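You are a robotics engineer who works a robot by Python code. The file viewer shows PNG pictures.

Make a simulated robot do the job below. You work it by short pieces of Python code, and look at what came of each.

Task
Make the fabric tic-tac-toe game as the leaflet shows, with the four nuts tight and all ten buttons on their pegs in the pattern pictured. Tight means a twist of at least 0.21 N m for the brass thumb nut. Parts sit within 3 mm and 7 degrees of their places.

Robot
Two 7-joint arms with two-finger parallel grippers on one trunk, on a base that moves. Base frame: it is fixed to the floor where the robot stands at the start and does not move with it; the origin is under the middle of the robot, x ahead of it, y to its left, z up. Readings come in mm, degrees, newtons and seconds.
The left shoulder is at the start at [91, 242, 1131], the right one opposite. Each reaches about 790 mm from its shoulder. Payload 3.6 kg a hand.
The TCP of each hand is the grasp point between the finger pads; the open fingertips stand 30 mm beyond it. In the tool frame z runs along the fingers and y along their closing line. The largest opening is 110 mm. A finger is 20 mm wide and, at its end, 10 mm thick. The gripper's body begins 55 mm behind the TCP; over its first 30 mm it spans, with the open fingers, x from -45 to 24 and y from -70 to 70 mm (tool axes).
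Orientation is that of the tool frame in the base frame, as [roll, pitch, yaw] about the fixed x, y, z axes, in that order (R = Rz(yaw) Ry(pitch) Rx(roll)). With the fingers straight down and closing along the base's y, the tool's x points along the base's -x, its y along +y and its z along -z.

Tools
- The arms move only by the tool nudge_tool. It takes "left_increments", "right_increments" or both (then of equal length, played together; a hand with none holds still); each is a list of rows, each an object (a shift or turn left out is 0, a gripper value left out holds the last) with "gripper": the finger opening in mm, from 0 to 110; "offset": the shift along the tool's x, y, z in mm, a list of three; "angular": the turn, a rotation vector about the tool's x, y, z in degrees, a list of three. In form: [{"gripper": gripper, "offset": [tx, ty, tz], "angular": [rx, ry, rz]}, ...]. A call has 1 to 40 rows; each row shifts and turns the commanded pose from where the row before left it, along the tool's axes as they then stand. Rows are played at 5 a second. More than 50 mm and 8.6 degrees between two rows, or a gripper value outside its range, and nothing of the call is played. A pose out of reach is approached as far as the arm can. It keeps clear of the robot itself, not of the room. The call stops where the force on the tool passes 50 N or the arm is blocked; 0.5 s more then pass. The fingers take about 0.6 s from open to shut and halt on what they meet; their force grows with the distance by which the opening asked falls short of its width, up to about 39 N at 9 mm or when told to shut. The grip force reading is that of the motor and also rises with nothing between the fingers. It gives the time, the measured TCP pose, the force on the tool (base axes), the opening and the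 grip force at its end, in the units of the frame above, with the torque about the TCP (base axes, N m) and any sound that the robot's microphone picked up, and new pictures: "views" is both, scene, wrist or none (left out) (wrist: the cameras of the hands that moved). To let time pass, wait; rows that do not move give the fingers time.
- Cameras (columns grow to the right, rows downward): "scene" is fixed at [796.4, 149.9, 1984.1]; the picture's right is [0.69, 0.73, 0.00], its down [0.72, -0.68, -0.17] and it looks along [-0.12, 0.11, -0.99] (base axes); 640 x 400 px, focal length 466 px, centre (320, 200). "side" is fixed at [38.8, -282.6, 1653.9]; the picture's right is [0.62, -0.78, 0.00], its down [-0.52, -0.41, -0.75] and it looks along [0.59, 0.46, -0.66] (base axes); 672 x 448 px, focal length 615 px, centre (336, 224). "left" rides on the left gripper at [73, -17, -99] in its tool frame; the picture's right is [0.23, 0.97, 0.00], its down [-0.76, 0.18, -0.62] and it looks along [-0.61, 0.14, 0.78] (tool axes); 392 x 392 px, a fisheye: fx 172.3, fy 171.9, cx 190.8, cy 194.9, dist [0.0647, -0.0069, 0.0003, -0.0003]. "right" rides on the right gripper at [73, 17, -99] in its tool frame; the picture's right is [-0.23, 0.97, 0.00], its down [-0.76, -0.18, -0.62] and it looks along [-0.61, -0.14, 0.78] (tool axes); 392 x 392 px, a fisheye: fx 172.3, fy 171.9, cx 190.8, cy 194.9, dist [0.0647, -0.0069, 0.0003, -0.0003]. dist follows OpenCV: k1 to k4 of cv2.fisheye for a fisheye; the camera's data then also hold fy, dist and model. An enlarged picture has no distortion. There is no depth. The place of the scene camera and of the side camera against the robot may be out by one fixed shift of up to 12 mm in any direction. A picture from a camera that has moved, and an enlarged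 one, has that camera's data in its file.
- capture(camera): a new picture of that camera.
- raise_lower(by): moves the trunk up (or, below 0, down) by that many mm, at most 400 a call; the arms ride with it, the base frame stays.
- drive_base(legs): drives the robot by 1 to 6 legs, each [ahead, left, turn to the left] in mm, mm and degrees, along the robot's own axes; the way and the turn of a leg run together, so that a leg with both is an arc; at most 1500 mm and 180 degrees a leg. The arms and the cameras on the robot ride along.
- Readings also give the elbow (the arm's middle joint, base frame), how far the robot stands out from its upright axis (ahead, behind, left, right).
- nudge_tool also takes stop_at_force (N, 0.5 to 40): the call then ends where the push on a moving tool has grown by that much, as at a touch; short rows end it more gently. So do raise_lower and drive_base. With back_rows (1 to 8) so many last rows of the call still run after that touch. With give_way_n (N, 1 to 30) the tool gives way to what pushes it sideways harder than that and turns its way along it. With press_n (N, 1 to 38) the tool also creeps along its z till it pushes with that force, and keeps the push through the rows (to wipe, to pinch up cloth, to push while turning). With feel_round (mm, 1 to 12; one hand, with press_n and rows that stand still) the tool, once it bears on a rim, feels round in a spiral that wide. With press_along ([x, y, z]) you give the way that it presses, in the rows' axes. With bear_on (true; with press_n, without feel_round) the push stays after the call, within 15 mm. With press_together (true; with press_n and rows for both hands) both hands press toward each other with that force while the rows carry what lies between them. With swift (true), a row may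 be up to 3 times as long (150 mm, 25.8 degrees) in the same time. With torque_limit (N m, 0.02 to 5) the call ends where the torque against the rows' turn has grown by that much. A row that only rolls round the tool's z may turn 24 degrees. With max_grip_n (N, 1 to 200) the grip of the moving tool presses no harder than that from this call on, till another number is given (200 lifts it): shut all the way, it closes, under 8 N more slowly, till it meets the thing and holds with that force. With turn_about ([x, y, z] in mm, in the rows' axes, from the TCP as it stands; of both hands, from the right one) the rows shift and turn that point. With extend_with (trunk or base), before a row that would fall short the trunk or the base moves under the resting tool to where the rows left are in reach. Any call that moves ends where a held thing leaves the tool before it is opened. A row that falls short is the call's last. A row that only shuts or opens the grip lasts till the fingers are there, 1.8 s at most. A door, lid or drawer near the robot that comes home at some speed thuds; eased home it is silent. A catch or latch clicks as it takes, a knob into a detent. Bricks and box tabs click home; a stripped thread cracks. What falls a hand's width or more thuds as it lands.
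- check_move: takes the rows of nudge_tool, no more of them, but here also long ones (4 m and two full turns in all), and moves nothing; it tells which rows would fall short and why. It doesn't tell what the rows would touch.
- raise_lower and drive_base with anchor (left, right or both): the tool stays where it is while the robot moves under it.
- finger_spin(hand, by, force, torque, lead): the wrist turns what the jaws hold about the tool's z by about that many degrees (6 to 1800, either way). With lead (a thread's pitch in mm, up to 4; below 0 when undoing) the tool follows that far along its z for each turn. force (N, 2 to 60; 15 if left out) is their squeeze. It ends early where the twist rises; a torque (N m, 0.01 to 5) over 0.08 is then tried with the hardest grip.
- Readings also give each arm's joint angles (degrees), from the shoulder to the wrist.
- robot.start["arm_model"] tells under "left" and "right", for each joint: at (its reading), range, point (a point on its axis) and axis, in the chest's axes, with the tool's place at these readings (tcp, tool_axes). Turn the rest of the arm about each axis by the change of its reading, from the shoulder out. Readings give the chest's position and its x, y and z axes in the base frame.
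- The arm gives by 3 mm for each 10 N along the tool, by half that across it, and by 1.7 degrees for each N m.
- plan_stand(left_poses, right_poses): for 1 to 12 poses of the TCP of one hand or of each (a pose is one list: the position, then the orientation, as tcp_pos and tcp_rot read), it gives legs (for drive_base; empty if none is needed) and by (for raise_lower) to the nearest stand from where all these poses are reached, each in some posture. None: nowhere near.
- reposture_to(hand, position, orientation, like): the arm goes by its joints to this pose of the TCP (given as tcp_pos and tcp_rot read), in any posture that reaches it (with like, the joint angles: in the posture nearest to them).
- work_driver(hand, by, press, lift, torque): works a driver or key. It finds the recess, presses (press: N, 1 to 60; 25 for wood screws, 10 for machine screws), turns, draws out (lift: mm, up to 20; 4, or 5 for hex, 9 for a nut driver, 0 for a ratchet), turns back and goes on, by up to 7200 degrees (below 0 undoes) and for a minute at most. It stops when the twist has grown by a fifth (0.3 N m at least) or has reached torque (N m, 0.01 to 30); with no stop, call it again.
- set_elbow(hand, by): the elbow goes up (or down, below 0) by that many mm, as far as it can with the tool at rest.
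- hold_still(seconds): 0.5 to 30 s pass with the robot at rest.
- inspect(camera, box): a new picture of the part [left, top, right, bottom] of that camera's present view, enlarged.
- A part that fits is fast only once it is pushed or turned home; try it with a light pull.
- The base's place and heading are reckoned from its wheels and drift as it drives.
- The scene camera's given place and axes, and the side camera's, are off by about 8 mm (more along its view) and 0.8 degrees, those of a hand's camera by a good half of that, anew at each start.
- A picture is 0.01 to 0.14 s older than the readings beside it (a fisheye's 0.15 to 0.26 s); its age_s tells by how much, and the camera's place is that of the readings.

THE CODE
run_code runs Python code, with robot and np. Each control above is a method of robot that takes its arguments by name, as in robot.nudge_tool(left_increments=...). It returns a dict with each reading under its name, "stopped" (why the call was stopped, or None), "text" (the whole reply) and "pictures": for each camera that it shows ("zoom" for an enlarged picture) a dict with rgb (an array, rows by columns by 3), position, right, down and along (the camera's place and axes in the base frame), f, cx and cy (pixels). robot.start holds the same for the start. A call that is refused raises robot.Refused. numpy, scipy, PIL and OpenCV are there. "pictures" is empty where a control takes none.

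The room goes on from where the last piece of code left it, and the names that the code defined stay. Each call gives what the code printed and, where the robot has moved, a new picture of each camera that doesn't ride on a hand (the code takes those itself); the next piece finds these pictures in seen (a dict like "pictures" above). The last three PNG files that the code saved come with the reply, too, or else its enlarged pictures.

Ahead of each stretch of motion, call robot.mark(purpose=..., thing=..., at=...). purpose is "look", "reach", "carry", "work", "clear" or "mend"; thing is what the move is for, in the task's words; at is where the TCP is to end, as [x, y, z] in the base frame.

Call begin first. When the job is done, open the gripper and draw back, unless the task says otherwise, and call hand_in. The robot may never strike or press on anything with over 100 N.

Request:
begin()

```text
The code runs in /workdir/runs/start0.
t: 0.0
left_tcp_pos: [348.8, 404.9, 1054.1]
left_tcp_rot: [-179.9, 0.0, -179.9]
left_contact_force: [-0.3, 0.1, 0.6]
left_wrist_torque: [0.0, 0.01, -0.04]
left_gripper_width: 110.1
left_grasp_force: 0.0
left_joint angles: [58.0, 88.4, -21.9, 125.8, 160.6, -143.3, 95.8]
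left_elbow: [125.1, 553.2, 1136.9]
right_tcp_pos: [530.7, -375.3, 1093.0]
right_tcp_rot: [180.0, 0.0, 180.0]
right_contact_force: [0.2, -0.5, -1.2]
right_wrist_torque: [-0.01, 0.0, -0.01]
right_gripper_width: 109.7
right_grasp_force: 0.1
right_joint angles: [122.8, 56.1, -93.2, 84.5, -128.8, 133.7, 160.1]
right_elbow: [275.2, -485.2, 1201.8]
trunk travel left (down, up): [-248.0, 515.0]
robot x, y, heading: [1.7, -0.3, 0.2]
stands out: [583.0, 270.0, 620.0, 549.0]
chest position: [72.8, 0.7, 1134.3]
chest axes: [[0.9801, 0.0, -0.1985], [0.0, 1.0, 0.0], [0.1985, 0.0, 0.9801]]
at 0 s; pictures: scene, side
```

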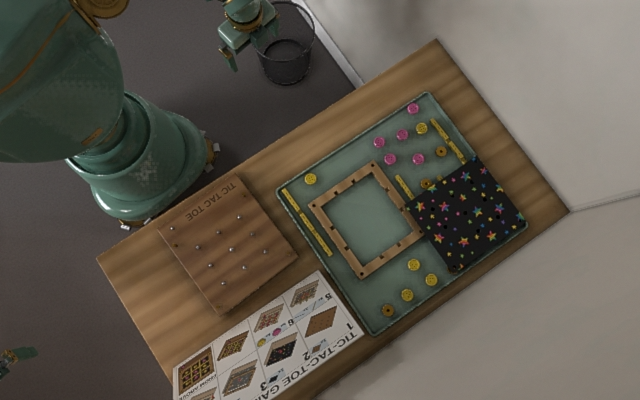

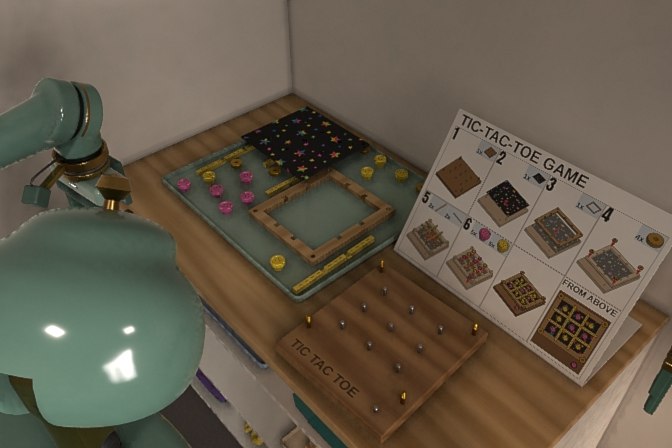

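```python
from PIL import Image
print(robot.start.keys())
for k,v in robot.start['pictures'].items():
    print(k,{a:b for a,b in v.items() if a!='rgb'})
print(robot.start['arm_model'])
def save(p,name,scale=1):
    im=Image.fromarray(p['rgb'] if isinstance(p,dict) else p)
    if scale!=1: im=im.resize((int(im.width*scale),int(im.height*scale)),Image.LANCZOS)
    im.save(name)
r=robot.inspect(camera='side',box=[390,100,672,390]); print(r['text']); save(r['pictures']['zoom'],'a.png')
print(r['pictures']['zoom']['rgb'].shape)
r=robot.inspect(camera='side',box=[400,180,540,310]); save(r['pictures']['zoom'],'b.png')
r=robot.inspect(camera='side',box=[490,260,630,390]); save(r['pictures']['zoom'],'c.png')
```

```text
dict_keys(['stopped', 'text', 't', 'left_tcp_pos', 'left_tcp_rot', 'left_contact_force', 'left_wrist_torque', 'left_gripper_width', 'left_grasp_force', 'left_joint angles', 'left_elbow', 'right_tcp_pos', 'right_tcp_rot', 'right_contact_force', 'right_wrist_torque', 'right_gripper_width', 'right_grasp_force', 'right_joint angles', 'right_elbow', 'trunk travel left (down, up)', 'robot x, y, heading', 'stands out', 'chest position', 'chest axes', 'pictures', 'arm_model'])
scene {'position': array([ 796.4,  149.9, 1984.1]), 'right': array([0.6854, 0.7282, 0.    ]), 'down': array([ 0.718 , -0.6758, -0.1666]), 'along': array([-0.1213,  0.1142, -0.986 ]), 'f': 466.2, 'cx': 320.0, 'cy': 200.0, 'age_s': 0.089}
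right {'position': array([ 458.2, -356.2, 1193.6]), 'right': array([2.276e-01, 9.737e-01, 9.000e-04]), 'down': array([ 0.7618, -0.1787,  0.6226]), 'along': array([ 0.6064, -0.141 , -0.7825]), 'f': 172.3, 'cx': 190.8, 'cy': 194.9, 'fy': 171.9, 'dist': array([ 0.0647, -0.0069,  0.0003, -0.0003]), 'model': 'fisheye', 'age_s': 0.173}
left {'position': array([ 274.8,  388.7, 1153.5]), 'right': array([-2.273e-01,  9.738e-01, -5.000e-04]), 'down': array([0.7617, 0.1781, 0.623 ]), 'along': array([ 0.6067,  0.1412, -0.7823]), 'f': 172.3, 'cx': 190.8, 'cy': 194.9, 'fy': 171.9, 'dist': array([ 0.0647, -0.0069,  0.0003, -0.0003]), 'model': 'fisheye', 'age_s': 0.224}
side {'position': array([  38.8, -282.6, 1653.9]), 'right': array([ 0.6216, -0.7833,  0.    ]), 'down': array([-0.5204, -0.413 , -0.7474]), 'along': array([ 0.5854,  0.4646, -0.6644]), 'f': 615.4, 'cx': 336.0, 'cy': 224.0, 'age_s': 0.069}
{'left': {'at': [58.01, 88.35, -21.85, 125.8, 160.59, -143.31, 95.84], 'range': [[-66.0, 170.0], [-23.0, 147.0], [-147.0, 147.0], [2.0, 144.0], [-164.0, 164.0], [-164.0, 164.0], [-172.0, 172.0]], 'point': [[19.4, 173.6, 0.2], [19.4, 241.7, 0.2], [21.7, 335.2, -1.2], [50.5, 553.2, 12.7], [123.9, 522.0, 67.3], [249.2, 405.8, 162.9], [260.2, 405.8, 109.0]], 'axis': [[0.0, -1.0, 0.0], [0.5293, 0.0, 0.8484], [-0.0244, -0.9996, 0.0152], [0.5901, -0.0266, -0.8069], [-0.6402, 0.5934, -0.4878], [-0.9437, 0.087, 0.3191], [-0.1986, -0.0002, 0.9801]], 'slides': [False, False, False, False, False, False, False], 'tcp': [287.0, 405.8, -23.3], 'tool_axes': [[-0.9801, -0.001, -0.1986], [-0.0011, 1.0, 0.0], [0.1986, 0.0002, -0.9801]]}, 'right': {'at': [122.76, 56.13, -93.2, 84.5, -128.81, 133.7, 160.05], 'range': [[-66.0, 170.0], [-23.0, 147.0], [-147.0, 147.0], [2.0, 144.0], [-164.0, 164.0], [-164.0, 164.0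], [-172.0, 172.0]], 'point': [[19.4, -173.7, 0.2], [19.4, -241.7, 0.2], [63.2, -319.5, 28.4], [186.7, -484.6, 106.1], [269.2, -466.5, 153.3], [419.7, -373.6, 237.3], [430.6, -373.6, 183.4]], 'axis': [[0.0, -1.0, 0.0], [0.5416, 0.0, -0.8406], [0.4685, -0.8303, 0.3018], [-0.5018, 0.0311, 0.8644], [0.7686, 0.4743, 0.4292], [0.3891, 0.8141, -0.4312], [0.1985, 0.0004, -0.9801]], 'slides': [False, False, False, False, False, False, False], 'tcp': [457.4, -373.5, 51.1], 'tool_axes': [[-0.9801, 0.0005, -0.1985], [0.0004, 1.0, 0.0005], [0.1985, 0.0004, -0.9801]]}}
1.54 times; it has an f, cx and cy of its own
(448, 672, 3)
at 0 s; pictures: a.png, b.png, c.png
```

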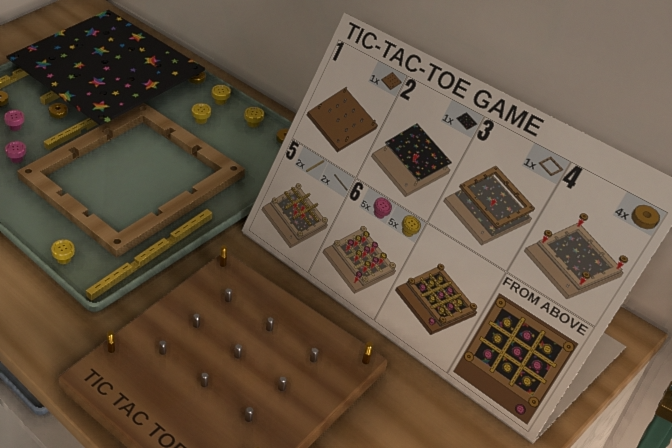

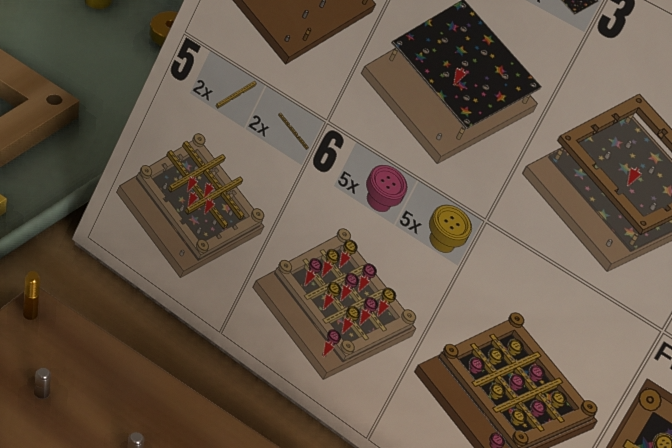

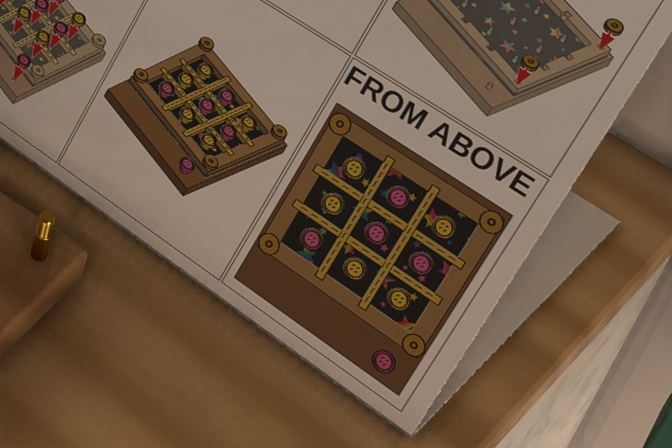

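```python
def zoom(cam,box,name=None):
    r=robot.inspect(camera=cam,box=box); p=r['pictures']['zoom']
    if name: save(p,name)
    return p
zoom('side',[400,190,480,270],'a.png')
zoom('side',[530,280,620,375],'b.png')
zoom('side',[520,180,670,300],'c.png')
```

```text
at 0 s; pictures: a.png, b.png, c.png
```

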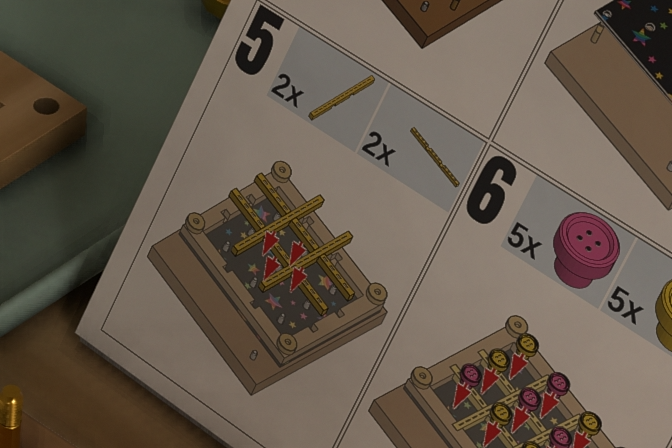

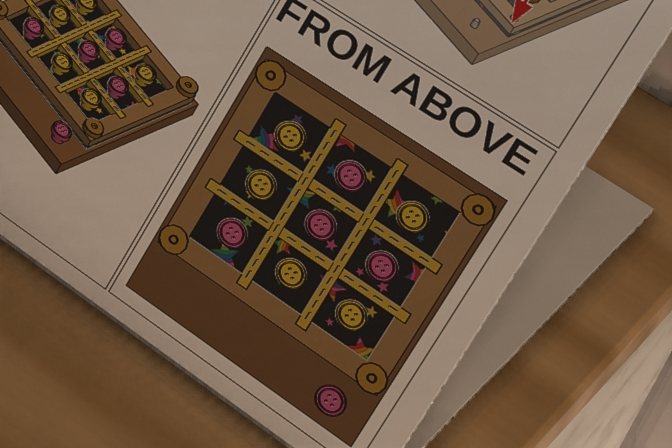

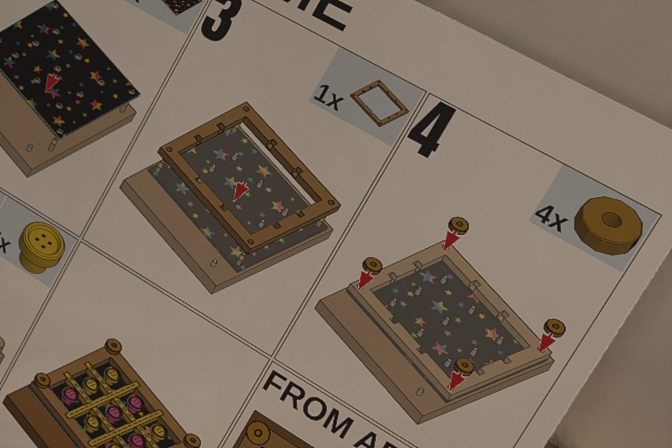

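```python
zoom('side',[425,130,560,235],'a.png')
zoom('side',[485,255,555,325],'b.png')
zoom('side',[160,95,430,300],'c.png')
```

```text
at 0 s; pictures: a.png, b.png, c.png
```

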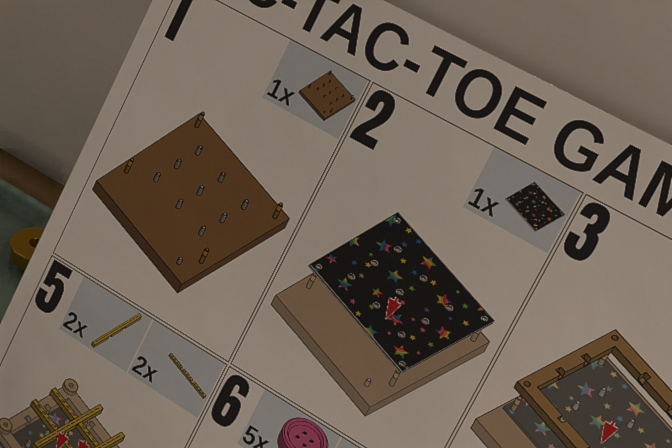

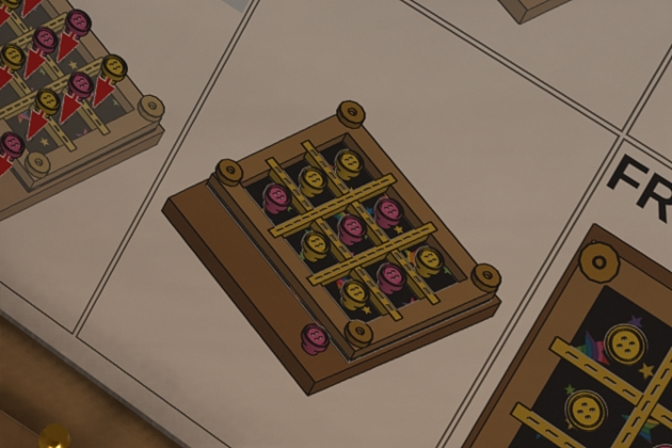

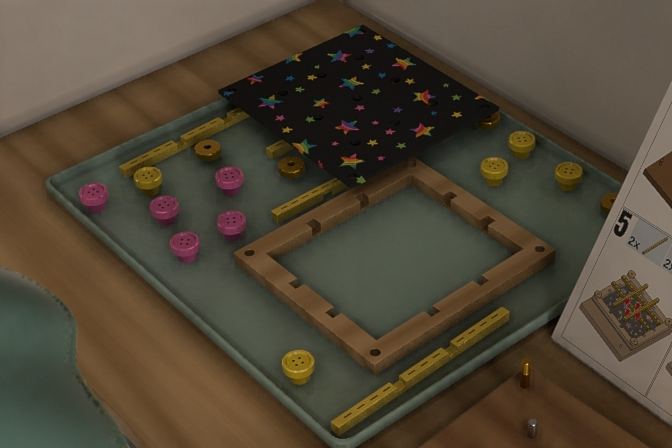

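```python
zoom('scene',[270,80,540,340],'a.png')
zoom('scene',[145,165,315,320],'b.png')
zoom('scene',[360,90,530,200],'c.png')
```

```text
at 0 s; pictures: a.png, b.png, c.png
```

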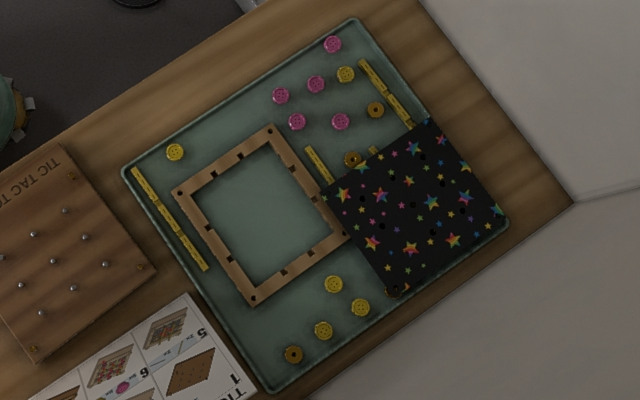

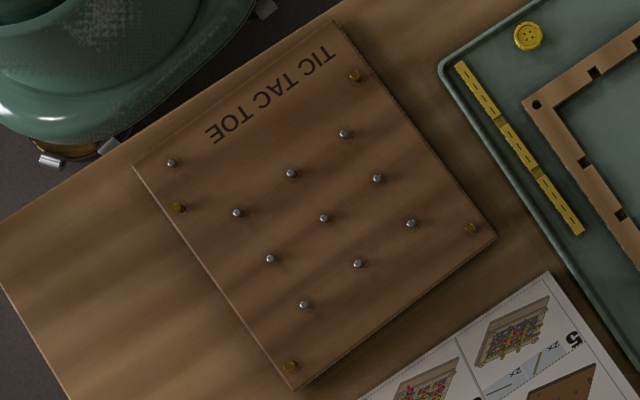

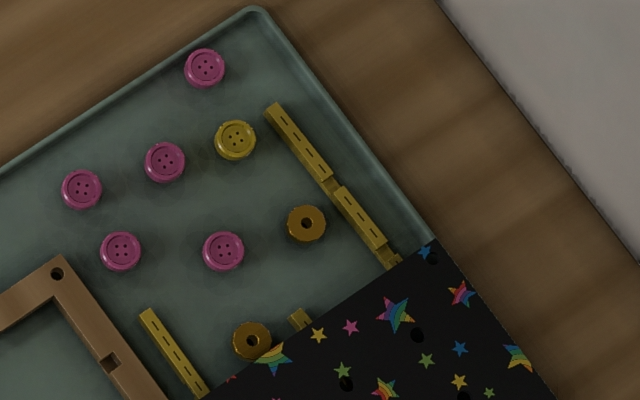

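```python
zoom('side',[230,95,390,200],'a.png')
zoom('scene',[400,145,540,285],'b.png')
r=robot.capture(camera='left'); save(r['pictures']['left'],'c.png',2)
```

```text
at 0 s; pictures: a.png, b.png, c.png
```

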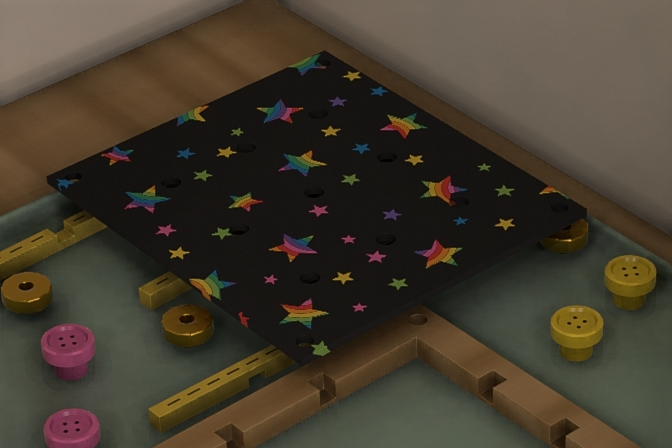

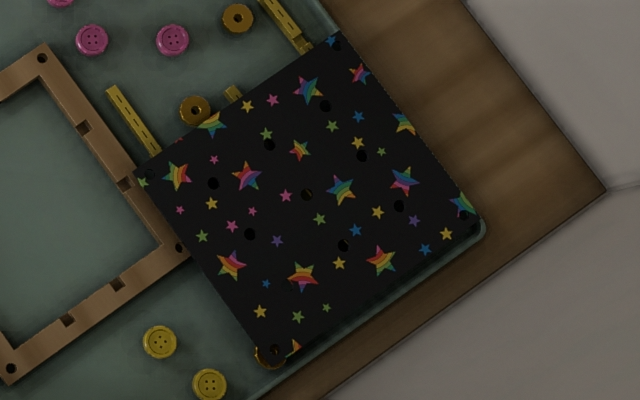

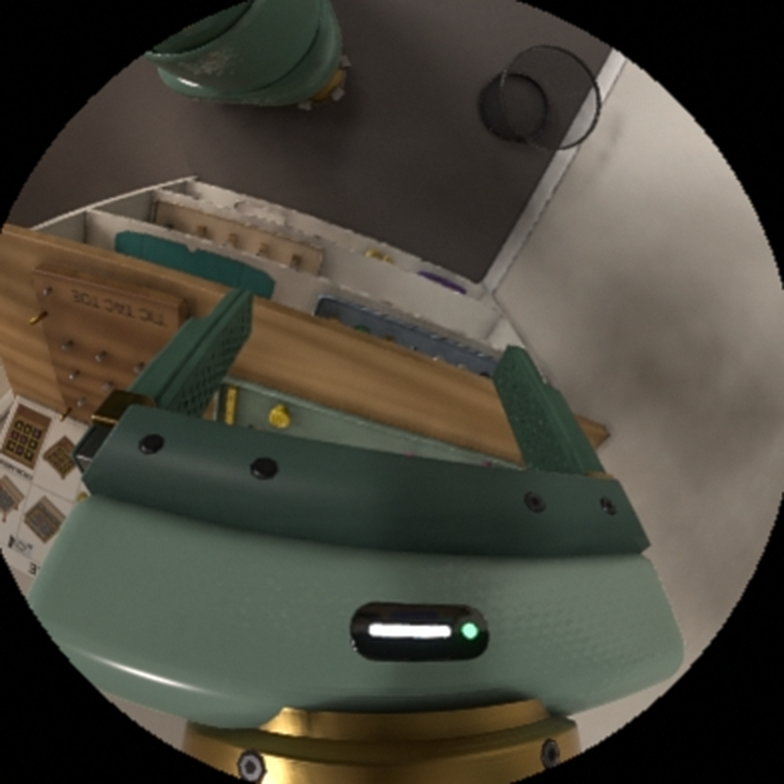

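```python
import cv2, time
p=zoom('scene',[400,145,506,211])
print({a:b for a,b in p.items() if a!='rgb'})
base={k:robot.start['pictures'][k] for k in ['scene','side']}
def mosaic(cam,x0,y0,x1,y1,S=6):
    b=base[cam]; H,W=b['rgb'].shape[:2]
    tw,th=W/S,H/S
    out=np.zeros((int((y1-y0)*S),int((x1-x0)*S),3),np.uint8)
    ys=np.arange(y0,y1,th-4); xs=np.arange(x0,x1,tw-4)
    F=b['f']*S; CX=(b['cx']-x0)*S; CY=(b['cy']-y0)*S
    for y in ys:
        for x in xs:
            xa=min(x,W-tw); ya=min(y,H-th)
            p=robot.inspect(camera=cam,box=[int(xa),int(ya),int(xa+tw),int(ya+th)])['pictures']['zoom']
            R0=np.array([b['right'],b['down'],b['along']]); R1=np.array([p['right'],p['down'],p['along']])
            K0=np.array([[F,0,CX-.5],[0,F,CY-.5],[0,0,1]]); K1=np.array([[p['f'],0,p['cx']-.5],[0,p['f'],p['cy']-.5],[0,0,1]])
            Hm=K0@R0@np.linalg.inv(R1)@np.linalg.inv(K1)
            w=cv2.warpPerspective(p['rgb'],Hm,out.shape[1::-1],flags=cv2.INTER_LINEAR)
            m=np.zeros(p['rgb'].shape[:2],np.uint8); m[3:-3,3:-3]=255
            m=cv2.warpPerspective(m,Hm,out.shape[1::-1],flags=cv2.INTER_NEAREST)>0
            out[m]=w[m]
    return dict(rgb=out,position=b['position'],right=b['right'],down=b['down'],along=b['along'],f=F,cx=CX,cy=CY)
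t=time.time()
M_scene=mosaic('scene',140,70,545,345); M_side=mosaic('side',150,95,500,445)
print(time.time()-t)
save(M_scene,'ms.png'); save(M_side,'md.png')
```

```text
{'position': array([ 796.4,  149.9, 1984.1]), 'right': array([0.6854, 0.7282, 0.    ]), 'down': array([ 0.718 , -0.6758, -0.1666]), 'along': array([-0.1213,  0.1142, -0.986 ]), 'f': 2814.6, 'cx': -483.0, 'cy': 332.8, 'age_s': 0.089}
27.760247230529785
at 0 s; pictures: none, as the robot has not moved
```

View /workdir/runs/start0/ms.png

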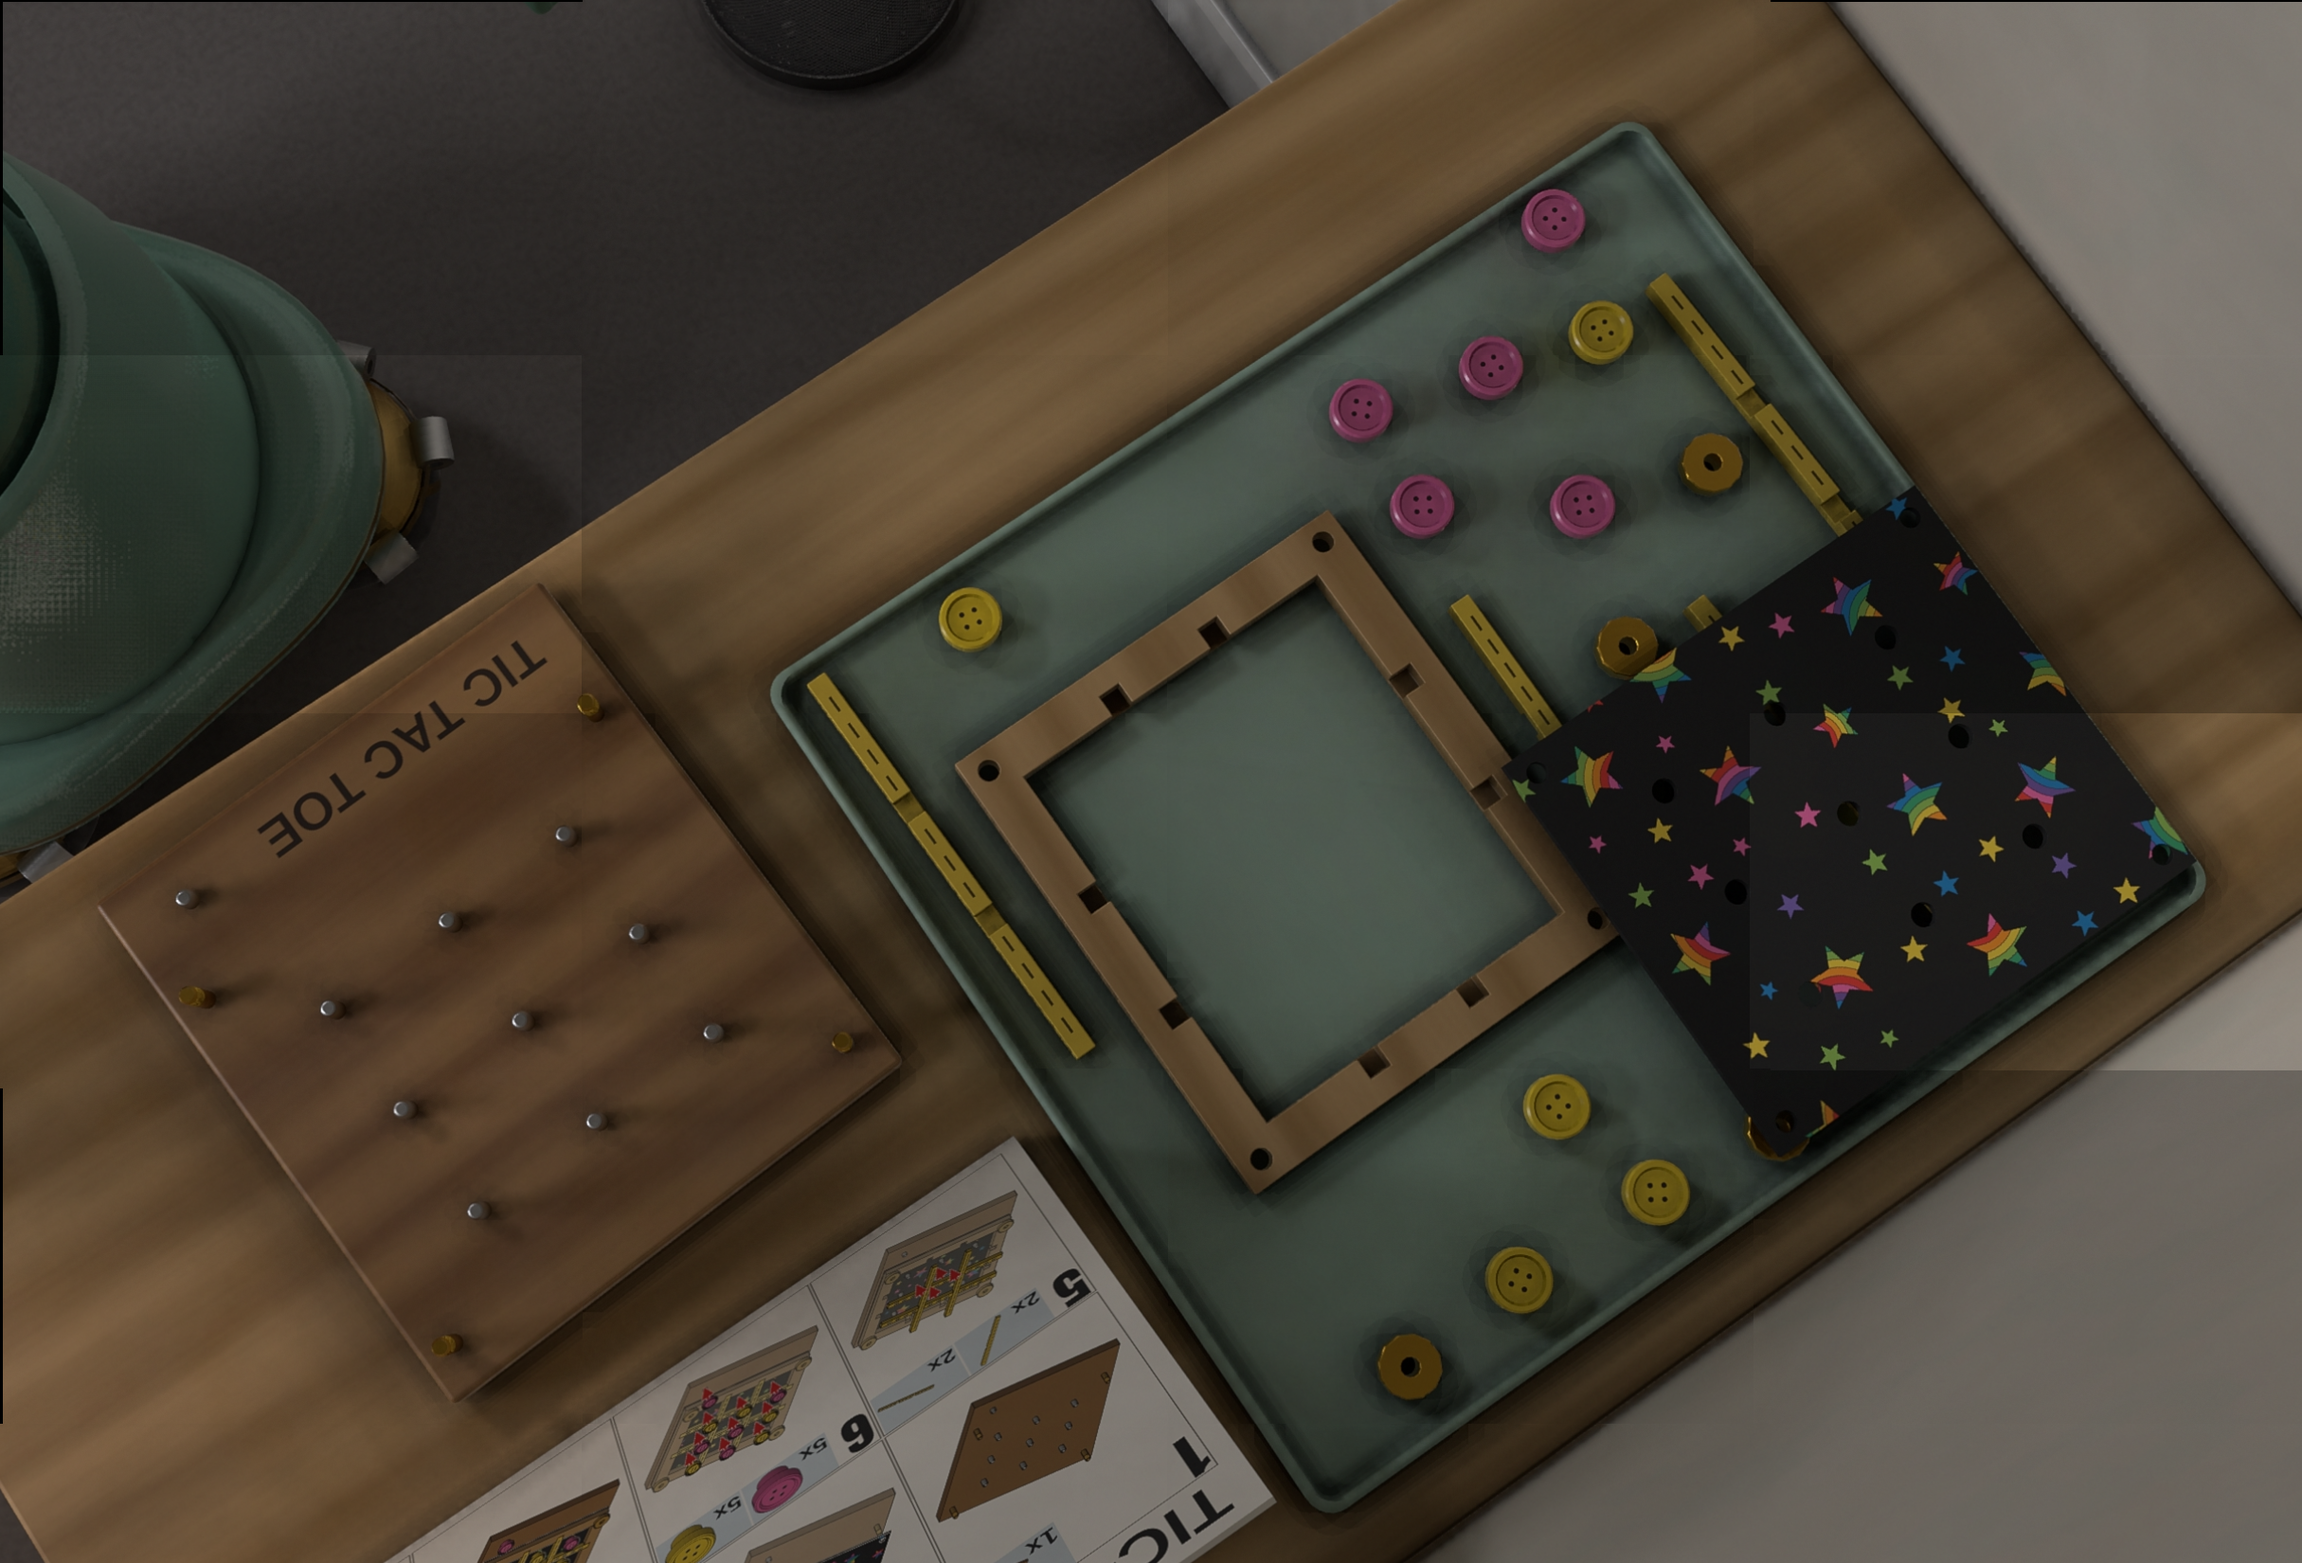

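View /workdir/runs/start0/md.png

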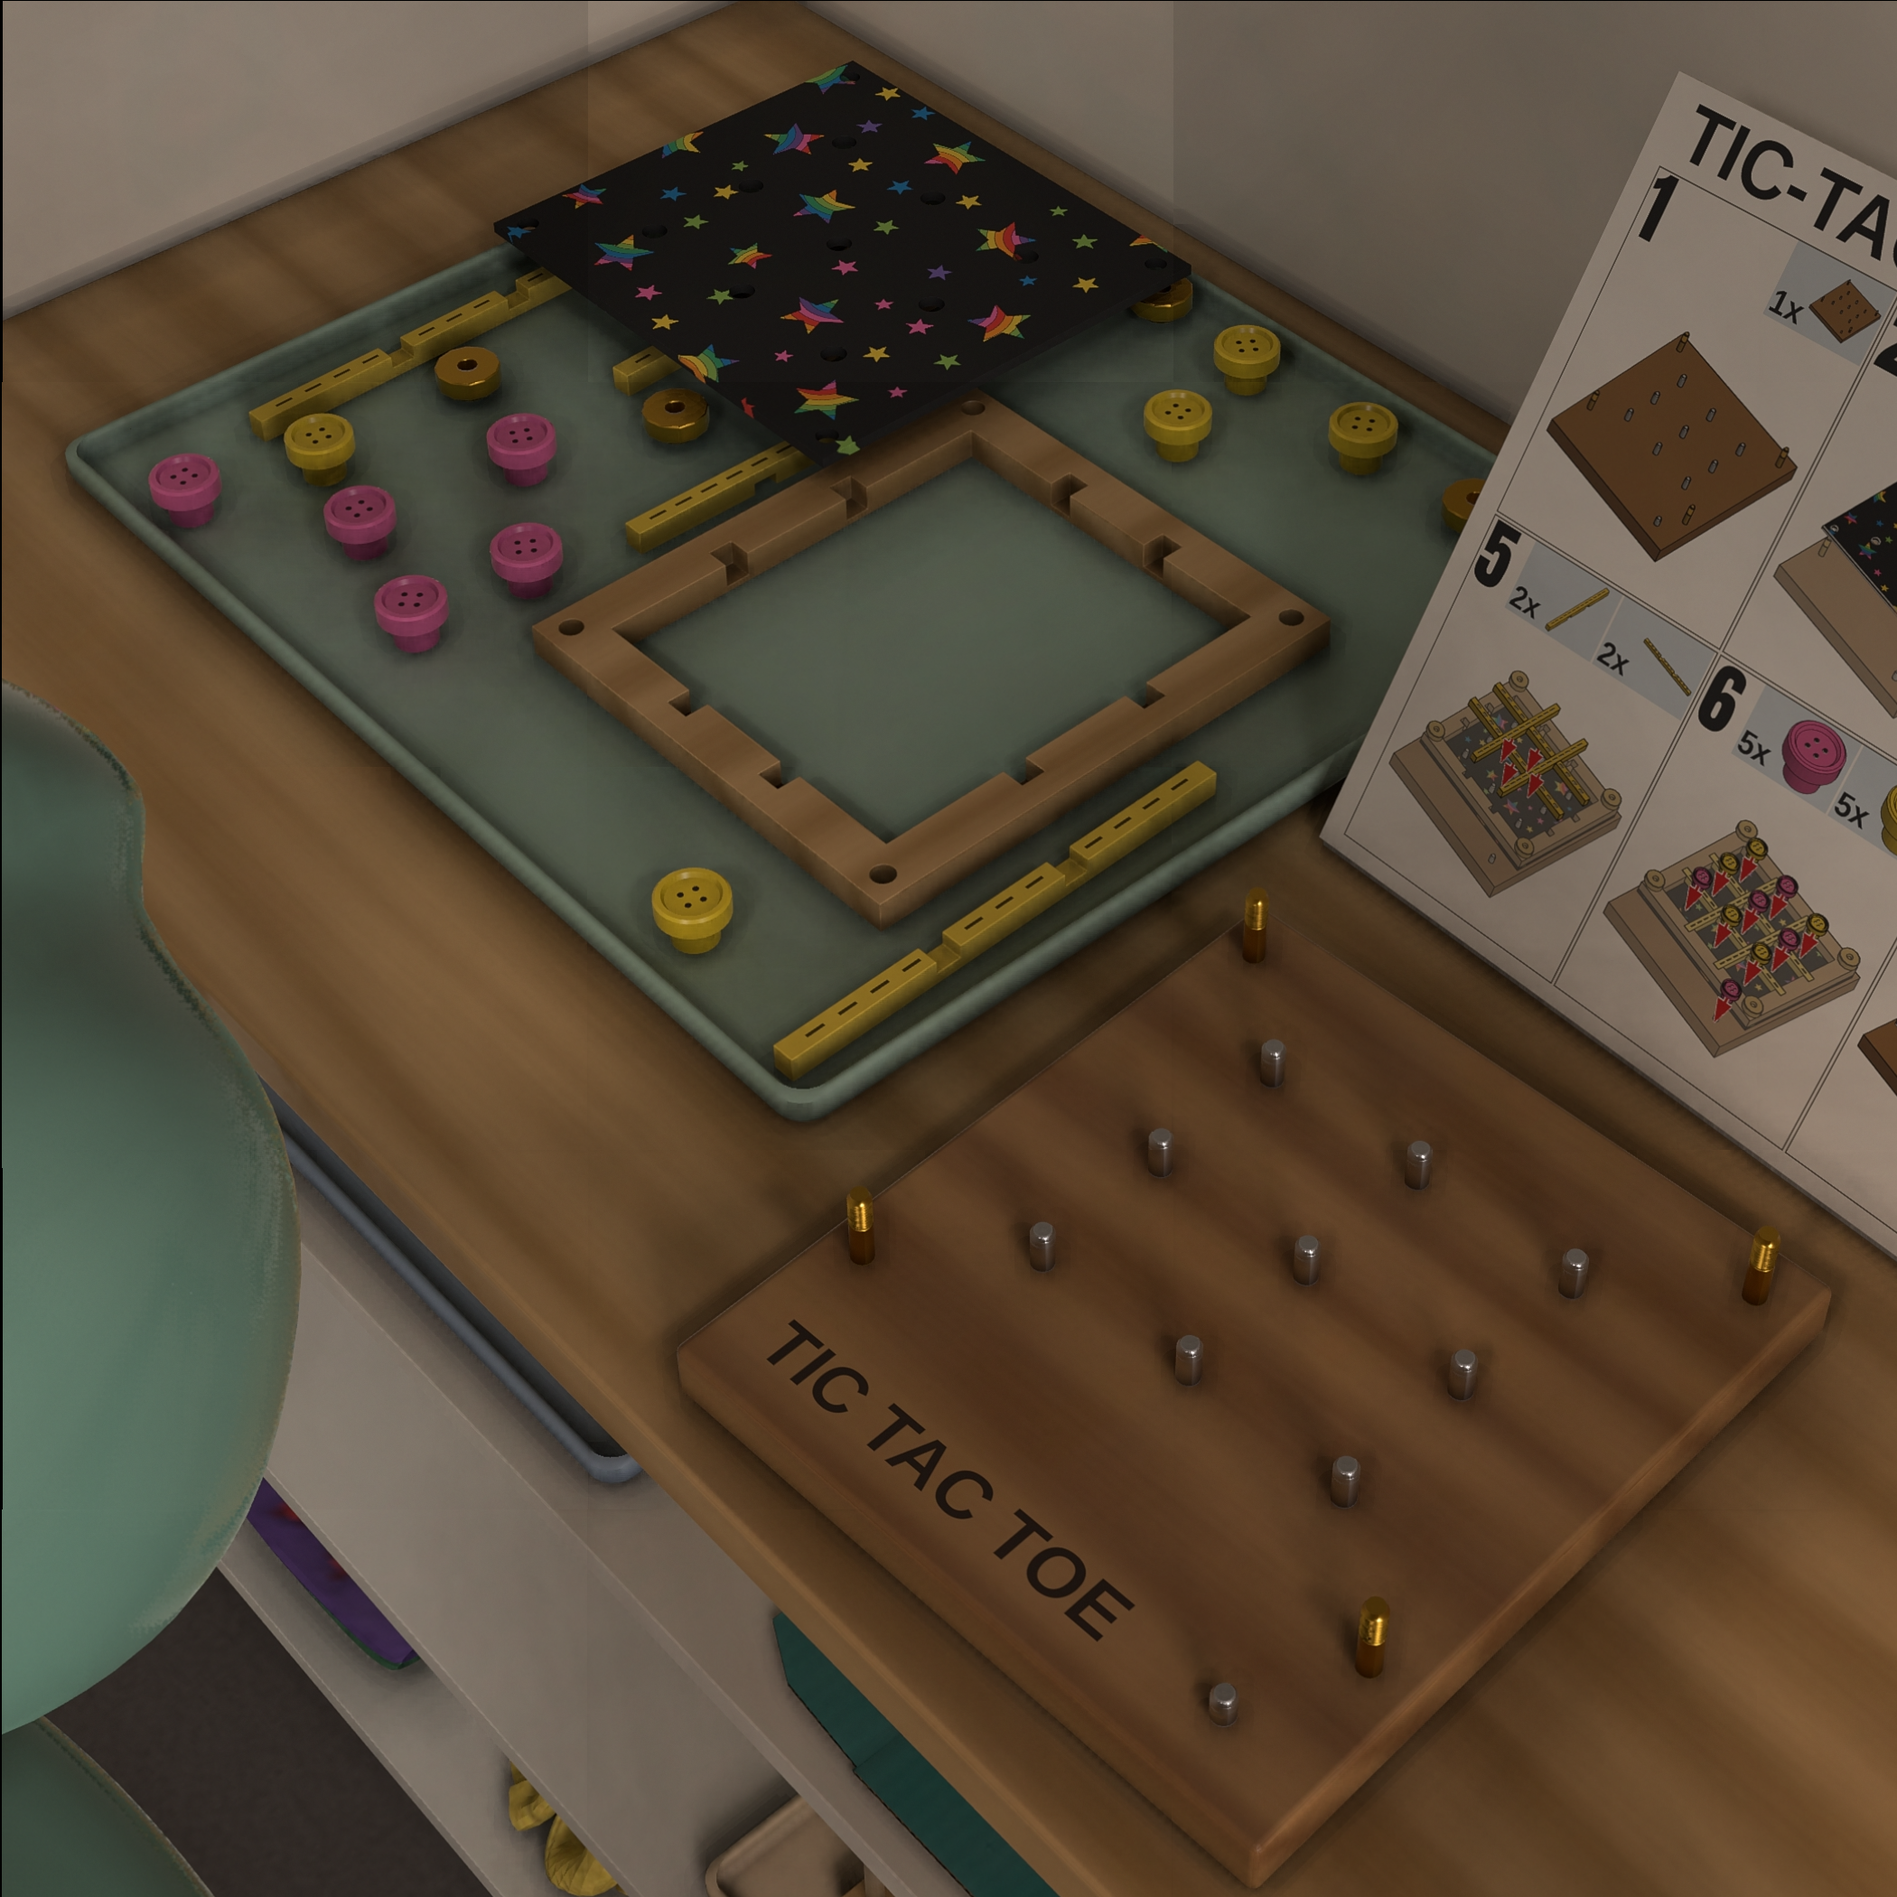

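```python
from scipy.spatial.transform import Rotation as Rot
from scipy.optimize import least_squares
np.set_printoptions(precision=2,suppress=True,linewidth=160)
def camR(p): 
    R=np.array([p['right'],p['down'],p['along']]).T
    U,_,Vt=np.linalg.svd(R); return U@Vt
def ray(p,uv):
    d=np.array([(uv[0]-p['cx'])/p['f'],(uv[1]-p['cy'])/p.get('fy',p['f']),1.])
    if p.get('model')=='fisheye':
        q=cv2.fisheye.undistortPoints(np.array([[uv]],float),np.array([[p['f'],0,p['cx']],[0,p['fy'],p['cy']],[0,0,1]]),np.array(p['dist']))[0,0]
        d=np.array([q[0],q[1],1.])
    d=camR(p)@d; return np.array(p['position'],float),d/np.linalg.norm(d)
def tri(rays):
    A=np.zeros((3,3));b=np.zeros(3)
    for o,d in rays:
        P=np.eye(3)-np.outer(d,d);A+=P;b+=P@o
    x=np.linalg.solve(A,b)
    return x,[np.linalg.norm(np.cross(x-o,d)) for o,d in rays]
def onz(p,uv,z):
    o,d=ray(p,uv); return o+d*(z-o[2])/d[2]
def proj(p,X):
    X=np.atleast_2d(X); c=(X-p['position'])@camR(p)
    if p.get('model')=='fisheye':
        r=np.hypot(c[:,0],c[:,1]); th=np.arctan2(r,c[:,2]); k=p['dist']
        td=th*(1+k[0]*th**2+k[1]*th**4+k[2]*th**6+k[3]*th**8)
        return np.c_[p['f']*td*c[:,0]/r+p['cx'],p['fy']*td*c[:,1]/r+p['cy']]
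    return np.c_[p['f']*c[:,0]/c[:,2]+p['cx'],p.get('fy',p['f'])*c[:,1]/c[:,2]+p['cy']]
ks,kd=2430/2324,2100/1932
C={'fh_nl':((1335,547),(581,638)),'fh_nr':((997,777),(899,890)),'fh_fr':((1272,1169),(1315,629)),'fh_fl':((1611,927),(990,414)),
'P1':((1569,221),(188,484)),'Y1':((1617,333),(325,443)),'P2':((1505,369),(366,517)),'P3':((1375,412),(419,609)),'P4':((1437,509),(536,556)),'P5':((1599,509),(531,444)),
'Y2':((980,624),(705,913)),'Y3':((1573,1116),(1199,419)),'Y4':((1673,1203),(1270,351)),'Y5':((1535,1292),(1389,431)),
'N1':((1729,466),(476,371)),'N2':((1643,652),(687,414)),
'g00':((569,843),(1061,1252)),'g10':((643,941),(1182,1157)),'g20':((719,1042),(1297,1066)),'g01':((451,929),(1211,1367)),'g11':((525,1029),(1331,1266)),'g21':((599,1132),(1446,1169)),'g02':((331,1018),(1371,1491)),'g12':((406,1119),(1491,1382)),'g22':((481,1222),(1605,1279)),'gx':((186,907),(1246,1722)),
's_nl':((593,711),(875,1214)),'s_fl':((850,1051),(1280,909)),'s_fr':((446,1358),(1800,1254)),'s_nr':((190,1005),(1400,1632)),
'st_pink':((1825,823),(860,272)),'st_y':((1932,959),(987,205)),'st_y2':((1774,1056),(1106,290)),'st_y3':((2147,900),(904,95)),'st_y4':((1747,643),(677,328)),'st_p2':((1612,851),(914,399)),'st_b':((1970,664),(685,197)),
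'fab_nl':((1932,490),(503,229)),'fab_fl':((2220,870),(868,62)),'fab_fr':((1797,1168),(1213,270)),
'b_nl':((545,589),(690,1378)),'b_nr':((99,914),(1278,1885)),'b_fr':((458,1415),(1865,1316)),
'S1a':((824,686),(806,1072)),'S1b':((1096,1062),(1229,782)),'S2a':((1674,284),(262,424)),'S3a':((1474,607),(646,540)),'S4a':((1712,607),(633,379)),
}
T0={}
for k,(a,b) in C.items():
    x,e=tri([ray(M_scene,np.array(a)*ks),ray(M_side,np.array(b)*kd)]); T0[k]=x; print(k,x,np.round(e[0],1))
```

```text
fh_nl [682.7  438.43 843.72] 0.5
fh_nr [655.19 261.62 843.16] 0.2
fh_fr [857.03 231.18 841.46] 0.5
fh_fl [883.09 407.28 843.84] 0.9
P1 [648.84 615.55 850.85] 1.4
Y1 [699.91 594.26 850.35] 1.5
P2 [677.54 546.85 850.55] 1.2
P3 [652.19 491.66 850.15] 1.1
P4 [702.   480.81 849.16] 1.2
P5 [750.69 532.07 848.97] 1.5
Y2 [601.93 301.49 849.11] 0.1
Y3 [928.17 337.76 847.28] 1.3
Y4 [982.4  342.26 847.84] 1.6
Y5 [968.61 274.64 846.99] 1.3
N1 [776.04 589.07 844.12] 1.7
N2 [808.47 502.62 843.39] 1.2
g00 [553.44 110.28 863.48] 2.0
g10 [605.9  104.94 862.75] 1.5
g20 [659.11  99.61 861.81] 1.3
g01 [546.79  50.17 863.93] 2.1
g11 [599.4   44.82 862.84] 1.9
g21 [652.39  38.93 862.55] 1.9
g02 [540.28 -10.34 863.93] 2.7
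g12 [593.31 -15.49 862.76] 2.3
g22 [646.4  -21.01 861.97] 2.0
gx [461.87 -24.57 860.2 ] 3.1
s_nl [521.51 155.2  877.37] 1.9
s_fl [700.73 136.81 875.79] 1.0
s_fr [679.36 -65.17 875.55] 1.8
s_nr [499.37 -46.69 878.16] 3.2
st_pink [913.79 502.   855.44] 1.6
st_y [985.19 492.64 855.57] 2.1
st_y2 [967.89 415.33 854.32] 1.8
st_y3 [1030.31  576.72  856.21] 2.3
st_y4 [836.53 533.59 856.16] 1.8
st_p2 [859.97 427.64 855.37] 1.4
st_b [908.73 596.23 856.8 ] 2.1
fab_nl [844.42 640.87 855.64] 2.0
fab_fl [1043.16  608.96  855.1 ] 2.4
fab_fr [1006.7   388.97  854.59] 1.7
b_nl [459.45 175.53 846.38] 1.3
b_nr [435.06 -55.03 848.31] 3.5
b_fr [696.8  -82.98 843.47] 1.8
S1a [574.43 233.86 840.58] 0.5
S1b [773.17 208.76 837.93] 0.1
S2a [700.41 632.74 841.34] 1.3
S3a [743.66 464.5  838.81] 1.2
S4a [815.33 539.55 840.09] 1.7
at 0 s; pictures: none, as the robot has not moved
```

```python
def gam(a,g=0.5): return (255*(a/255.)**g).astype(np.uint8)
save(gam(M_side['rgb'][30:620,500:1400]),'a.png',1.6)
save(gam(M_scene['rgb'][480:1280,1550:2380]),'b.png',1.5)
r=robot.capture(camera='right'); save(r['pictures']['right'],'c.png',2)
```

```text
at 0 s; pictures: a.png, b.png, c.png
```

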